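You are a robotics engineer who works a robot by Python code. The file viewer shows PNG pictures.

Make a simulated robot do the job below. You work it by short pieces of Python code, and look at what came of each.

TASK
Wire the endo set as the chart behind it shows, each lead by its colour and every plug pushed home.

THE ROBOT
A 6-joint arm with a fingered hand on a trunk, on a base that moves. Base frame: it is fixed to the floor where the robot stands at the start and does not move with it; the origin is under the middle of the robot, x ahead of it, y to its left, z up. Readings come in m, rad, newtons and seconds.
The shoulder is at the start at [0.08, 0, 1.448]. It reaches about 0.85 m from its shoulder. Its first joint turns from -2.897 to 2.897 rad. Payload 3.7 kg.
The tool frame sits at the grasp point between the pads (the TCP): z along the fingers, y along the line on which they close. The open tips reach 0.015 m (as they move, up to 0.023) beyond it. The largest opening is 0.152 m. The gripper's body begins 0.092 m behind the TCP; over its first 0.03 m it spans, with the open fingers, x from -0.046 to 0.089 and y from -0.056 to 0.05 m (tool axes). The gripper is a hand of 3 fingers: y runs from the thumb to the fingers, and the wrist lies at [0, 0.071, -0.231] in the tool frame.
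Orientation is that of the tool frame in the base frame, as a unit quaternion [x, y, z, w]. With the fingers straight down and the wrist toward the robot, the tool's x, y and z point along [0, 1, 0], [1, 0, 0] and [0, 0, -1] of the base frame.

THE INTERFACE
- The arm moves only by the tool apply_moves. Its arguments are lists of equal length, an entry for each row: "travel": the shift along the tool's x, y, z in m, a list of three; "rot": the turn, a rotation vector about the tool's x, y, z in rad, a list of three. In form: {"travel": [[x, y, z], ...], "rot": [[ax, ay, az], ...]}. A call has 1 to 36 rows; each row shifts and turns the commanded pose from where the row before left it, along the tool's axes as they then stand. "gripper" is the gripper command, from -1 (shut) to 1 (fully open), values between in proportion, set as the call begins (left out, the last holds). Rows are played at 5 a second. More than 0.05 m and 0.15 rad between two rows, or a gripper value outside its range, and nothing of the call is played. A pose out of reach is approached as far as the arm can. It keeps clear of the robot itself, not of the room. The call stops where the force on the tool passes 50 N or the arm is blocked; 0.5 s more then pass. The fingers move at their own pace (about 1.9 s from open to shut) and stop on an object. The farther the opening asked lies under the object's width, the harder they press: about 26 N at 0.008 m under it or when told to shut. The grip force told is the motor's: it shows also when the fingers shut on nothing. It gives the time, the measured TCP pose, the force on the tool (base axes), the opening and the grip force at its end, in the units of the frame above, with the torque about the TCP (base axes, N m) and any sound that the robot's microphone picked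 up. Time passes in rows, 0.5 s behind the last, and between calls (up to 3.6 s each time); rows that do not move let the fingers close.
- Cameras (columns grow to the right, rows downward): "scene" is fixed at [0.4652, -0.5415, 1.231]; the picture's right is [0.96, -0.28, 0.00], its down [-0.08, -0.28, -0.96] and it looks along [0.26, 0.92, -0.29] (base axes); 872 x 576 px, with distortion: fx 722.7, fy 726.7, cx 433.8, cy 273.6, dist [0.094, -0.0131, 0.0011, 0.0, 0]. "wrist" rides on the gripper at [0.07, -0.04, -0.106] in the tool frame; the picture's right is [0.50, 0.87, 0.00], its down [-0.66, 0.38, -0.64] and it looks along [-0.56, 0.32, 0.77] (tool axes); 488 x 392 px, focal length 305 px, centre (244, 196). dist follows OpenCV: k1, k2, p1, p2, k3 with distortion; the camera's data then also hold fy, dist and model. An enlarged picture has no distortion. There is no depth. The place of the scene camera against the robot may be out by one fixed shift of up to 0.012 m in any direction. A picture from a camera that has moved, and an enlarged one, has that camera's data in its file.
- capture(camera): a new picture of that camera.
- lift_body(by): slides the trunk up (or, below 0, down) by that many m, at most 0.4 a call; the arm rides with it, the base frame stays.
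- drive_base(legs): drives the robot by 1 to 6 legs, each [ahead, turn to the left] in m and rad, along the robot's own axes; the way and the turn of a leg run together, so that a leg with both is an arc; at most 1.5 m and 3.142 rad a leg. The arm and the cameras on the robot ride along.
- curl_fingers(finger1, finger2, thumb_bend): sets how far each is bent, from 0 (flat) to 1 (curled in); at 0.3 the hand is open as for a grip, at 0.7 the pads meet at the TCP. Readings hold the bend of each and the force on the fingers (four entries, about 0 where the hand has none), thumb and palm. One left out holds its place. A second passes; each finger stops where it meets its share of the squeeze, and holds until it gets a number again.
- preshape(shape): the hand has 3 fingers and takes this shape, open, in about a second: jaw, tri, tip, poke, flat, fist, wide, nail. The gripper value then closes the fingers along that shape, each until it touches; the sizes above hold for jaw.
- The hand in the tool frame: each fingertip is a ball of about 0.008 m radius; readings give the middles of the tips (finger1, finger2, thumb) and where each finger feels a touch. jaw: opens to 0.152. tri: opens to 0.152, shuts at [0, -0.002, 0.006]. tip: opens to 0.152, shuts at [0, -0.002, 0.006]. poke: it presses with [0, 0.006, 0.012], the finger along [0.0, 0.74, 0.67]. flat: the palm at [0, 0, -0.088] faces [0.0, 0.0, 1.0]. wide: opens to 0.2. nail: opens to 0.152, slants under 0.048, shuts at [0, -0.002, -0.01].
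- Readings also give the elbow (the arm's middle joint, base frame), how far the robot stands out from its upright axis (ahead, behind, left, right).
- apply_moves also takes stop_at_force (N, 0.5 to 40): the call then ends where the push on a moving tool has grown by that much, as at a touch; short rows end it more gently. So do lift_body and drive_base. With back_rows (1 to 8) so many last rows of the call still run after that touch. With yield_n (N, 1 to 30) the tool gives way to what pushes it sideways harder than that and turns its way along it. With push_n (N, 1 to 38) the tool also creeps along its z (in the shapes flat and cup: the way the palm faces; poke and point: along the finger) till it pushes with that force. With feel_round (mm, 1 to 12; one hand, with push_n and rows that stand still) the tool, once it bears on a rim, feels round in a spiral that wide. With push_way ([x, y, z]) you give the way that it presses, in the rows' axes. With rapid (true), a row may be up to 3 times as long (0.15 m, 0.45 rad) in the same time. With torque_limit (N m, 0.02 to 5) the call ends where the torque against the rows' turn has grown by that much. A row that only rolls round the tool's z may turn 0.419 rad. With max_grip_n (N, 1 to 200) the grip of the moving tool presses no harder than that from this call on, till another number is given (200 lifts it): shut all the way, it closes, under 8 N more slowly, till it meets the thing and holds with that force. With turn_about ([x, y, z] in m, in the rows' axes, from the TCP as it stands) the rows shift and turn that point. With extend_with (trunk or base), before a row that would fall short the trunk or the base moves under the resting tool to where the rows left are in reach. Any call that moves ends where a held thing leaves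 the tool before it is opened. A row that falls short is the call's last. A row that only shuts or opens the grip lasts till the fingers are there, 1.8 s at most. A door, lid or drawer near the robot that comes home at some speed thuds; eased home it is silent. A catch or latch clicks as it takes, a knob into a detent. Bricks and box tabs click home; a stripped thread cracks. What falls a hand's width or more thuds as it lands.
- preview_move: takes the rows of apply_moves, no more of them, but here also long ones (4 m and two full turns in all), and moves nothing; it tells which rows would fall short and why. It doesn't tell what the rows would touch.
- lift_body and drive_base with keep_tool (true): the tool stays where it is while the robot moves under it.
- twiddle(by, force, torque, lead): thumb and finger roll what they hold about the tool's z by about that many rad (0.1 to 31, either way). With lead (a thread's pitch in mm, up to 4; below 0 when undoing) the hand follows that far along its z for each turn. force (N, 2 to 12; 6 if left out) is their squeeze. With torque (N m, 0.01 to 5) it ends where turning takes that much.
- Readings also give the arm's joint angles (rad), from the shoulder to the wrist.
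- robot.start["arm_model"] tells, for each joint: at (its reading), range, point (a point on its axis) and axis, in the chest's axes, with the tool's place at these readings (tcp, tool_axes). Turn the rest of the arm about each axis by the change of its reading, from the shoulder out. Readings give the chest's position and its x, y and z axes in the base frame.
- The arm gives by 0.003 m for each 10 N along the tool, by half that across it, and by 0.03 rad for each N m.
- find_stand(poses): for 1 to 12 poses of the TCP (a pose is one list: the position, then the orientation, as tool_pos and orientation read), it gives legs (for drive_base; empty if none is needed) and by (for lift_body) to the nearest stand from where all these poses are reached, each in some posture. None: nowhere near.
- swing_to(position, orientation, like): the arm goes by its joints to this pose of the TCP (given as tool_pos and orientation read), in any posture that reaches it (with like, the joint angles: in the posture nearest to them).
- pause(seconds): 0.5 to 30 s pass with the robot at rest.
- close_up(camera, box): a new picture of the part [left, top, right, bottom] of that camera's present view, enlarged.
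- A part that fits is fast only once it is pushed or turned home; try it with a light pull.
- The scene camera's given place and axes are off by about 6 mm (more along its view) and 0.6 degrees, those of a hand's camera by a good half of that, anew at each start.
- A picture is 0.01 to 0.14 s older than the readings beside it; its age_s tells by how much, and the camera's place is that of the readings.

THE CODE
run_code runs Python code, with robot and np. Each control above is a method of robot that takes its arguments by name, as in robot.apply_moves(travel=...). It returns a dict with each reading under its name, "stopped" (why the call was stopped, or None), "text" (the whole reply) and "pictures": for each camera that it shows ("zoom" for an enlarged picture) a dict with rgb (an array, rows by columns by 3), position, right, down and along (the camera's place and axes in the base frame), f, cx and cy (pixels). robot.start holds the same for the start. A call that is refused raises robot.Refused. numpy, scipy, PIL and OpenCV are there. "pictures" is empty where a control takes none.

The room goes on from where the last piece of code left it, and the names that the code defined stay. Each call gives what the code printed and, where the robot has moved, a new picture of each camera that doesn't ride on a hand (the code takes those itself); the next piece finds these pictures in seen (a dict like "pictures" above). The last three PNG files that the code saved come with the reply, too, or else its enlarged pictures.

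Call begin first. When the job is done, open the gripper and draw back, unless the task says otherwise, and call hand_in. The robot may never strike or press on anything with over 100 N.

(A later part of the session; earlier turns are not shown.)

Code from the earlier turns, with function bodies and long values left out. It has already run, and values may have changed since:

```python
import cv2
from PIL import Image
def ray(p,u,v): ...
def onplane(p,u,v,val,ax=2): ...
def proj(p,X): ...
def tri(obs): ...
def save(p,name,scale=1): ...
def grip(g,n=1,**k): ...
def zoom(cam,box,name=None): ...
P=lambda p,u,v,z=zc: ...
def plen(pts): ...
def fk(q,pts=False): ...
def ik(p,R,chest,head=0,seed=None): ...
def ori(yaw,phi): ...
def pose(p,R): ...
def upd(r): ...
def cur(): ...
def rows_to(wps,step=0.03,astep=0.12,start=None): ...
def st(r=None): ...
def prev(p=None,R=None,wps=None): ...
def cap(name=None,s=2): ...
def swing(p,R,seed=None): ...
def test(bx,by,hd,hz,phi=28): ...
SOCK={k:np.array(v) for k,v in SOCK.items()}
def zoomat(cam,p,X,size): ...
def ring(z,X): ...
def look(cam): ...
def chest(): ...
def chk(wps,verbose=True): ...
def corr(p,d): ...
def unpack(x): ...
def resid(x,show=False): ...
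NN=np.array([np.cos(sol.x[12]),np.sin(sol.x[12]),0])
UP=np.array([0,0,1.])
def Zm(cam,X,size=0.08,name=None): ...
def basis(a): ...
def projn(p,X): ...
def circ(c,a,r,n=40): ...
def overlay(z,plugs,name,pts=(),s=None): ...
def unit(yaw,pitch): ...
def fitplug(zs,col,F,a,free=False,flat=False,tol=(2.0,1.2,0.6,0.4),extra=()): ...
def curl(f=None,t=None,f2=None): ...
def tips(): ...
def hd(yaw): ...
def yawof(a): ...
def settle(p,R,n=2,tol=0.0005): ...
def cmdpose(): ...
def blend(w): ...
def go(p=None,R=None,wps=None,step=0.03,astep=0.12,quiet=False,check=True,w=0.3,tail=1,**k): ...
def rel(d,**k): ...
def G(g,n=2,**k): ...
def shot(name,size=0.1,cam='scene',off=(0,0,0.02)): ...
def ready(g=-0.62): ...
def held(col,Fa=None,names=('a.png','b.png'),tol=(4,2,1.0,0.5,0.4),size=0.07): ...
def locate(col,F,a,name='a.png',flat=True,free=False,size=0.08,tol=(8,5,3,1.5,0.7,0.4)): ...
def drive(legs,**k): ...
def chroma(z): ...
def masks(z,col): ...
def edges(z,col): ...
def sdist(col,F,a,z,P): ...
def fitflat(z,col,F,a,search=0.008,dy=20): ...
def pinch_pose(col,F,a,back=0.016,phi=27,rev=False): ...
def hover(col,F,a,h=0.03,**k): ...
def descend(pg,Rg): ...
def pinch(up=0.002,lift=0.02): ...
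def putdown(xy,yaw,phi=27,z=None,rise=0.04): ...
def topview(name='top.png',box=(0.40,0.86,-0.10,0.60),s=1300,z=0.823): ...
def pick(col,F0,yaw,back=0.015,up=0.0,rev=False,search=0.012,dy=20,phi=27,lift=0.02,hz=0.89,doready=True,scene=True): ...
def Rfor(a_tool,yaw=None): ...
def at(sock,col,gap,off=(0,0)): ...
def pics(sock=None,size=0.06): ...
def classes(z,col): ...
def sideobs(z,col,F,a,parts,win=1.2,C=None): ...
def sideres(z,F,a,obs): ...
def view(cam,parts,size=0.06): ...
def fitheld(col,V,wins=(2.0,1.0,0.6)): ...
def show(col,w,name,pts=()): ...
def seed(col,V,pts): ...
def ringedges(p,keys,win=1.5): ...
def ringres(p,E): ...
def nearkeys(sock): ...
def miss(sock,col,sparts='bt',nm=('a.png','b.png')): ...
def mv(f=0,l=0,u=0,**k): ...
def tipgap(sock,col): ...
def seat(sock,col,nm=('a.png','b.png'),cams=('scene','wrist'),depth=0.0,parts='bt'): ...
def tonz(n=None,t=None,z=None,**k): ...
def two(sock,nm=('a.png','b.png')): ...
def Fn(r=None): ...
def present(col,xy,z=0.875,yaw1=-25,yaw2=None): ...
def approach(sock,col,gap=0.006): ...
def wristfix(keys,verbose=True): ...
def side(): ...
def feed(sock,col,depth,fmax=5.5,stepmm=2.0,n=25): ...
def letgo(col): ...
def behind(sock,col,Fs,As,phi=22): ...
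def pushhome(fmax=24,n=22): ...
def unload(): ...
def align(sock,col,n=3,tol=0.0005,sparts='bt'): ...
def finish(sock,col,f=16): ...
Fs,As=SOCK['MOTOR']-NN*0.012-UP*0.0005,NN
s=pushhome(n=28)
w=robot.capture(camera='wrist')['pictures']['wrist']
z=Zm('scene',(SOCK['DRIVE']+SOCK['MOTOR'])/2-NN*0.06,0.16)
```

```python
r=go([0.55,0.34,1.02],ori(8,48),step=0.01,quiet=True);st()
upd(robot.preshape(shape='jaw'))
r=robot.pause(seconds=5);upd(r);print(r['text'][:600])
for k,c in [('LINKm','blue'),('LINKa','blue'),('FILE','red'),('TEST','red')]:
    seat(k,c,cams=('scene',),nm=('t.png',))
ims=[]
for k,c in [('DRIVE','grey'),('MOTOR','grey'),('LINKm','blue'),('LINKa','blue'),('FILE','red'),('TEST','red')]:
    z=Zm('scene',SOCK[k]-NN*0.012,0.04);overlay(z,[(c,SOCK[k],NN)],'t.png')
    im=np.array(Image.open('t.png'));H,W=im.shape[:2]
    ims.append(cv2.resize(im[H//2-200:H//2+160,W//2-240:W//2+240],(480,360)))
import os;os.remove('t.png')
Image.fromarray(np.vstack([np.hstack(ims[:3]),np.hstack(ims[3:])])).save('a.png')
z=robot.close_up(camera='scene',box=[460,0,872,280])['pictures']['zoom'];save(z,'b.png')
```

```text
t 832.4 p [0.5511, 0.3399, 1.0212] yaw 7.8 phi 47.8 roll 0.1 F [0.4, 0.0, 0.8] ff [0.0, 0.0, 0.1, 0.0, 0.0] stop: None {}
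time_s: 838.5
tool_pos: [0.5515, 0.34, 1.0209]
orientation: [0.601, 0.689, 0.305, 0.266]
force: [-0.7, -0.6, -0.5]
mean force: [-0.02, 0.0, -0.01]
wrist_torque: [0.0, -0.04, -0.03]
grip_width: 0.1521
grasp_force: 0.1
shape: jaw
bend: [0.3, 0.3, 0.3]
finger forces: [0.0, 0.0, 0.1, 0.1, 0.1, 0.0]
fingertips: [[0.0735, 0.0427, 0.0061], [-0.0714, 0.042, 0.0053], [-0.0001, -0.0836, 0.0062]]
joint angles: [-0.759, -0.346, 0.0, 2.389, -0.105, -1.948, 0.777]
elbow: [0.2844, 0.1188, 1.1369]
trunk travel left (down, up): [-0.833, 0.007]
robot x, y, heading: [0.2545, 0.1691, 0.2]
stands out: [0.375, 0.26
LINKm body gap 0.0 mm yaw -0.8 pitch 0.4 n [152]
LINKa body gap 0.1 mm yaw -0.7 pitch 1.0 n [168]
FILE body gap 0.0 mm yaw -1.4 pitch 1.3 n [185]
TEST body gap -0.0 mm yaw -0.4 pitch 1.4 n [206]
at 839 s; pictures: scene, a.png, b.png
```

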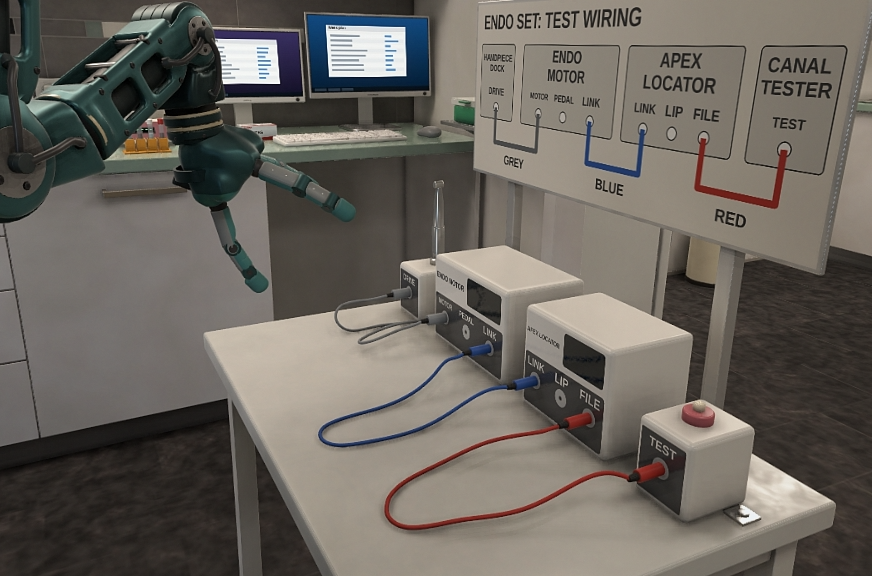

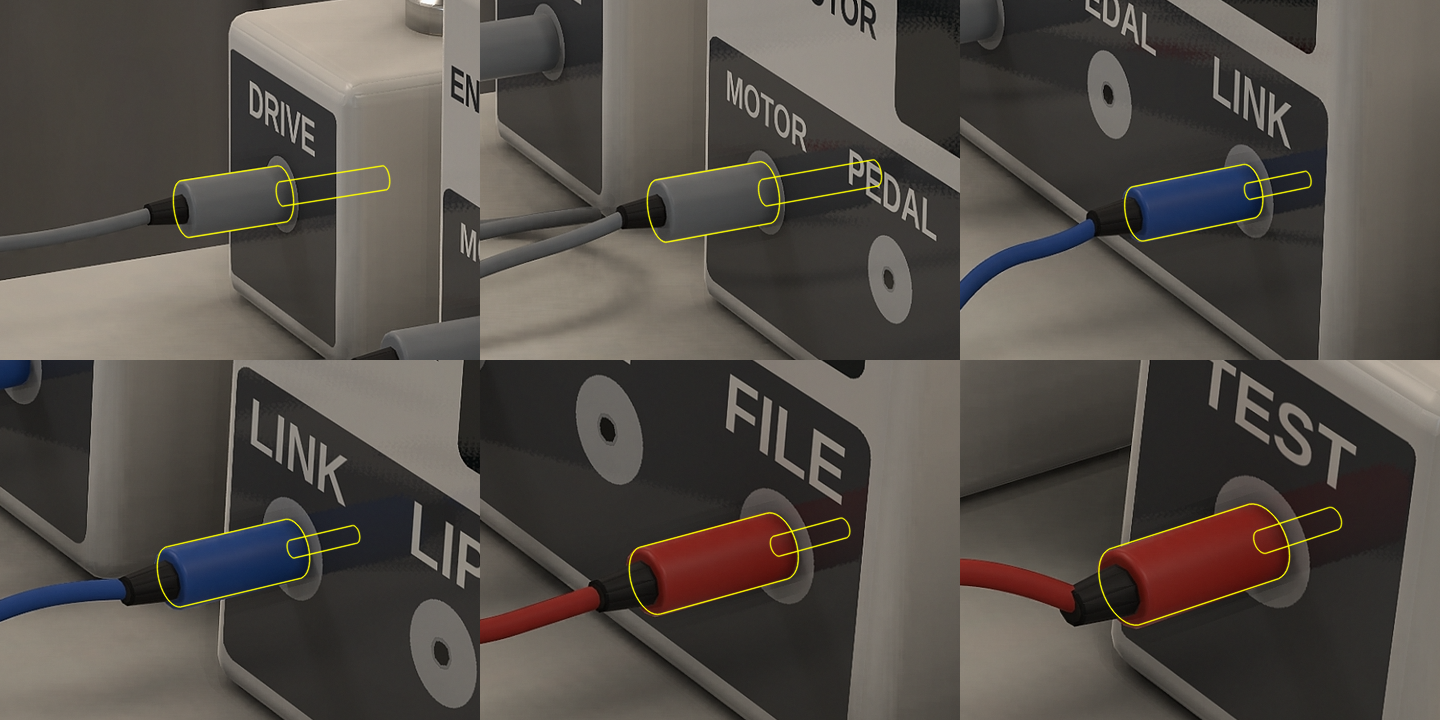

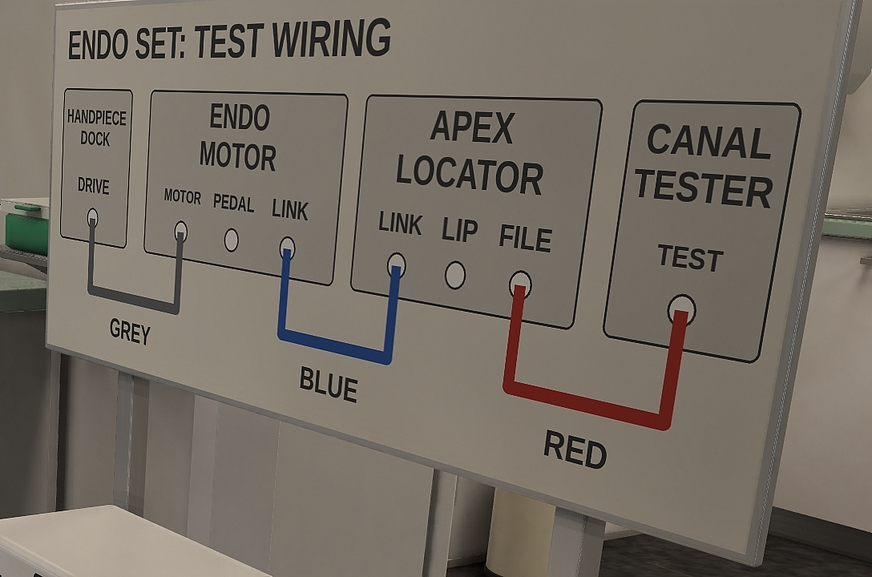

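```python
r=robot.drive_base(legs=[[-0.15,0]]);upd(r);print(r['stopped'],r['tool_pos'])
s1=np.asarray(robot.capture(camera='scene')['pictures']['scene']['rgb']).astype(np.uint8)
s0=np.asarray(robot.start['pictures']['scene']['rgb']).astype(np.uint8)
Image.fromarray(np.vstack([s0,cv2.absdiff(s0,s1)*np.uint8(1)])).save('a.png')
```

```text
None [0.4016, 0.3103, 1.0197]
at 840 s; pictures: scene, a.png
```

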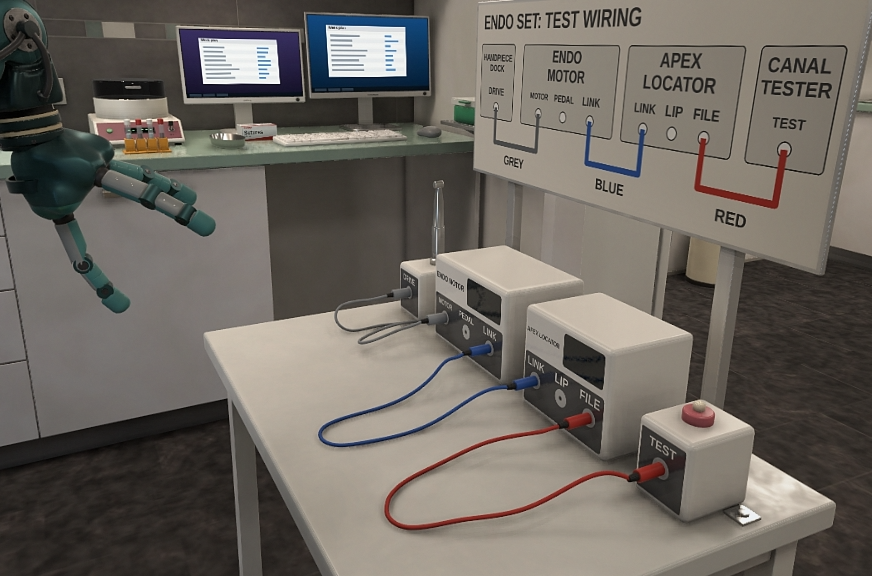

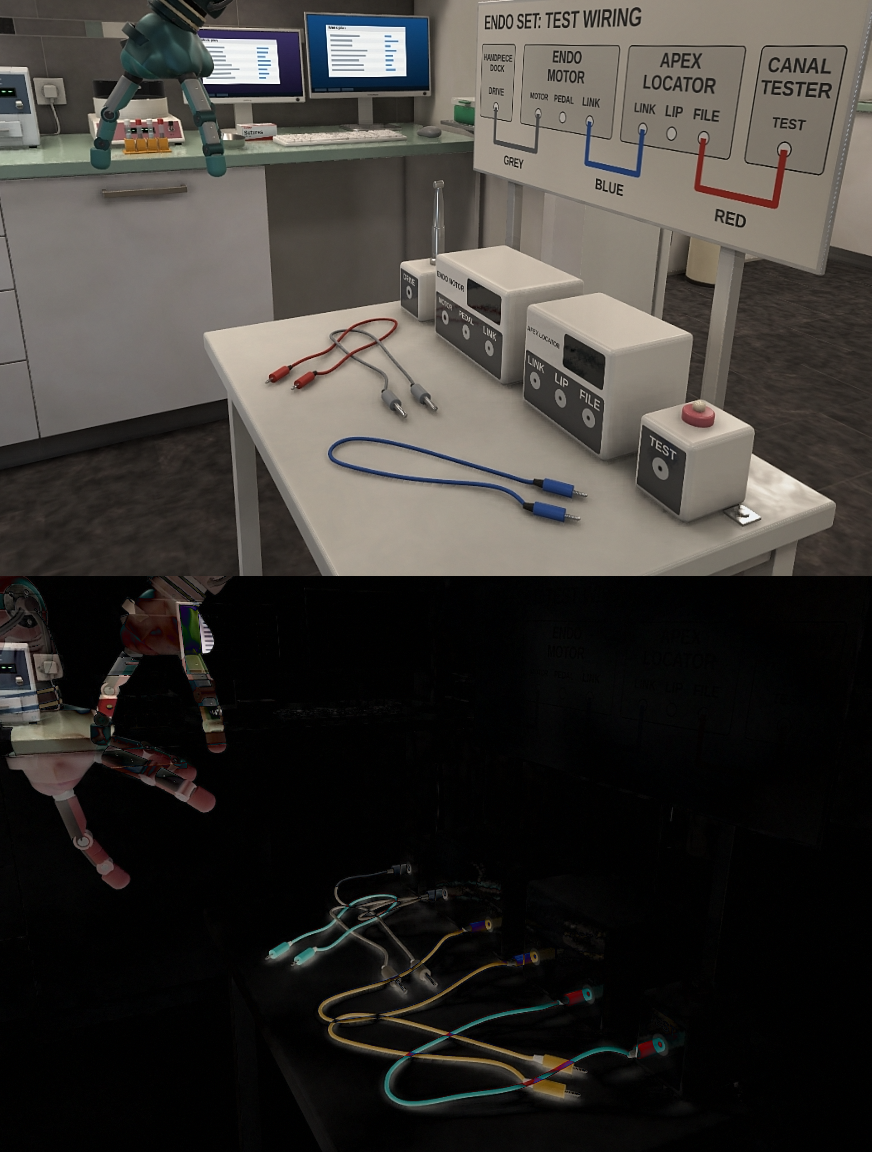

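Request:
hand_in()

```text
Handed in.
```

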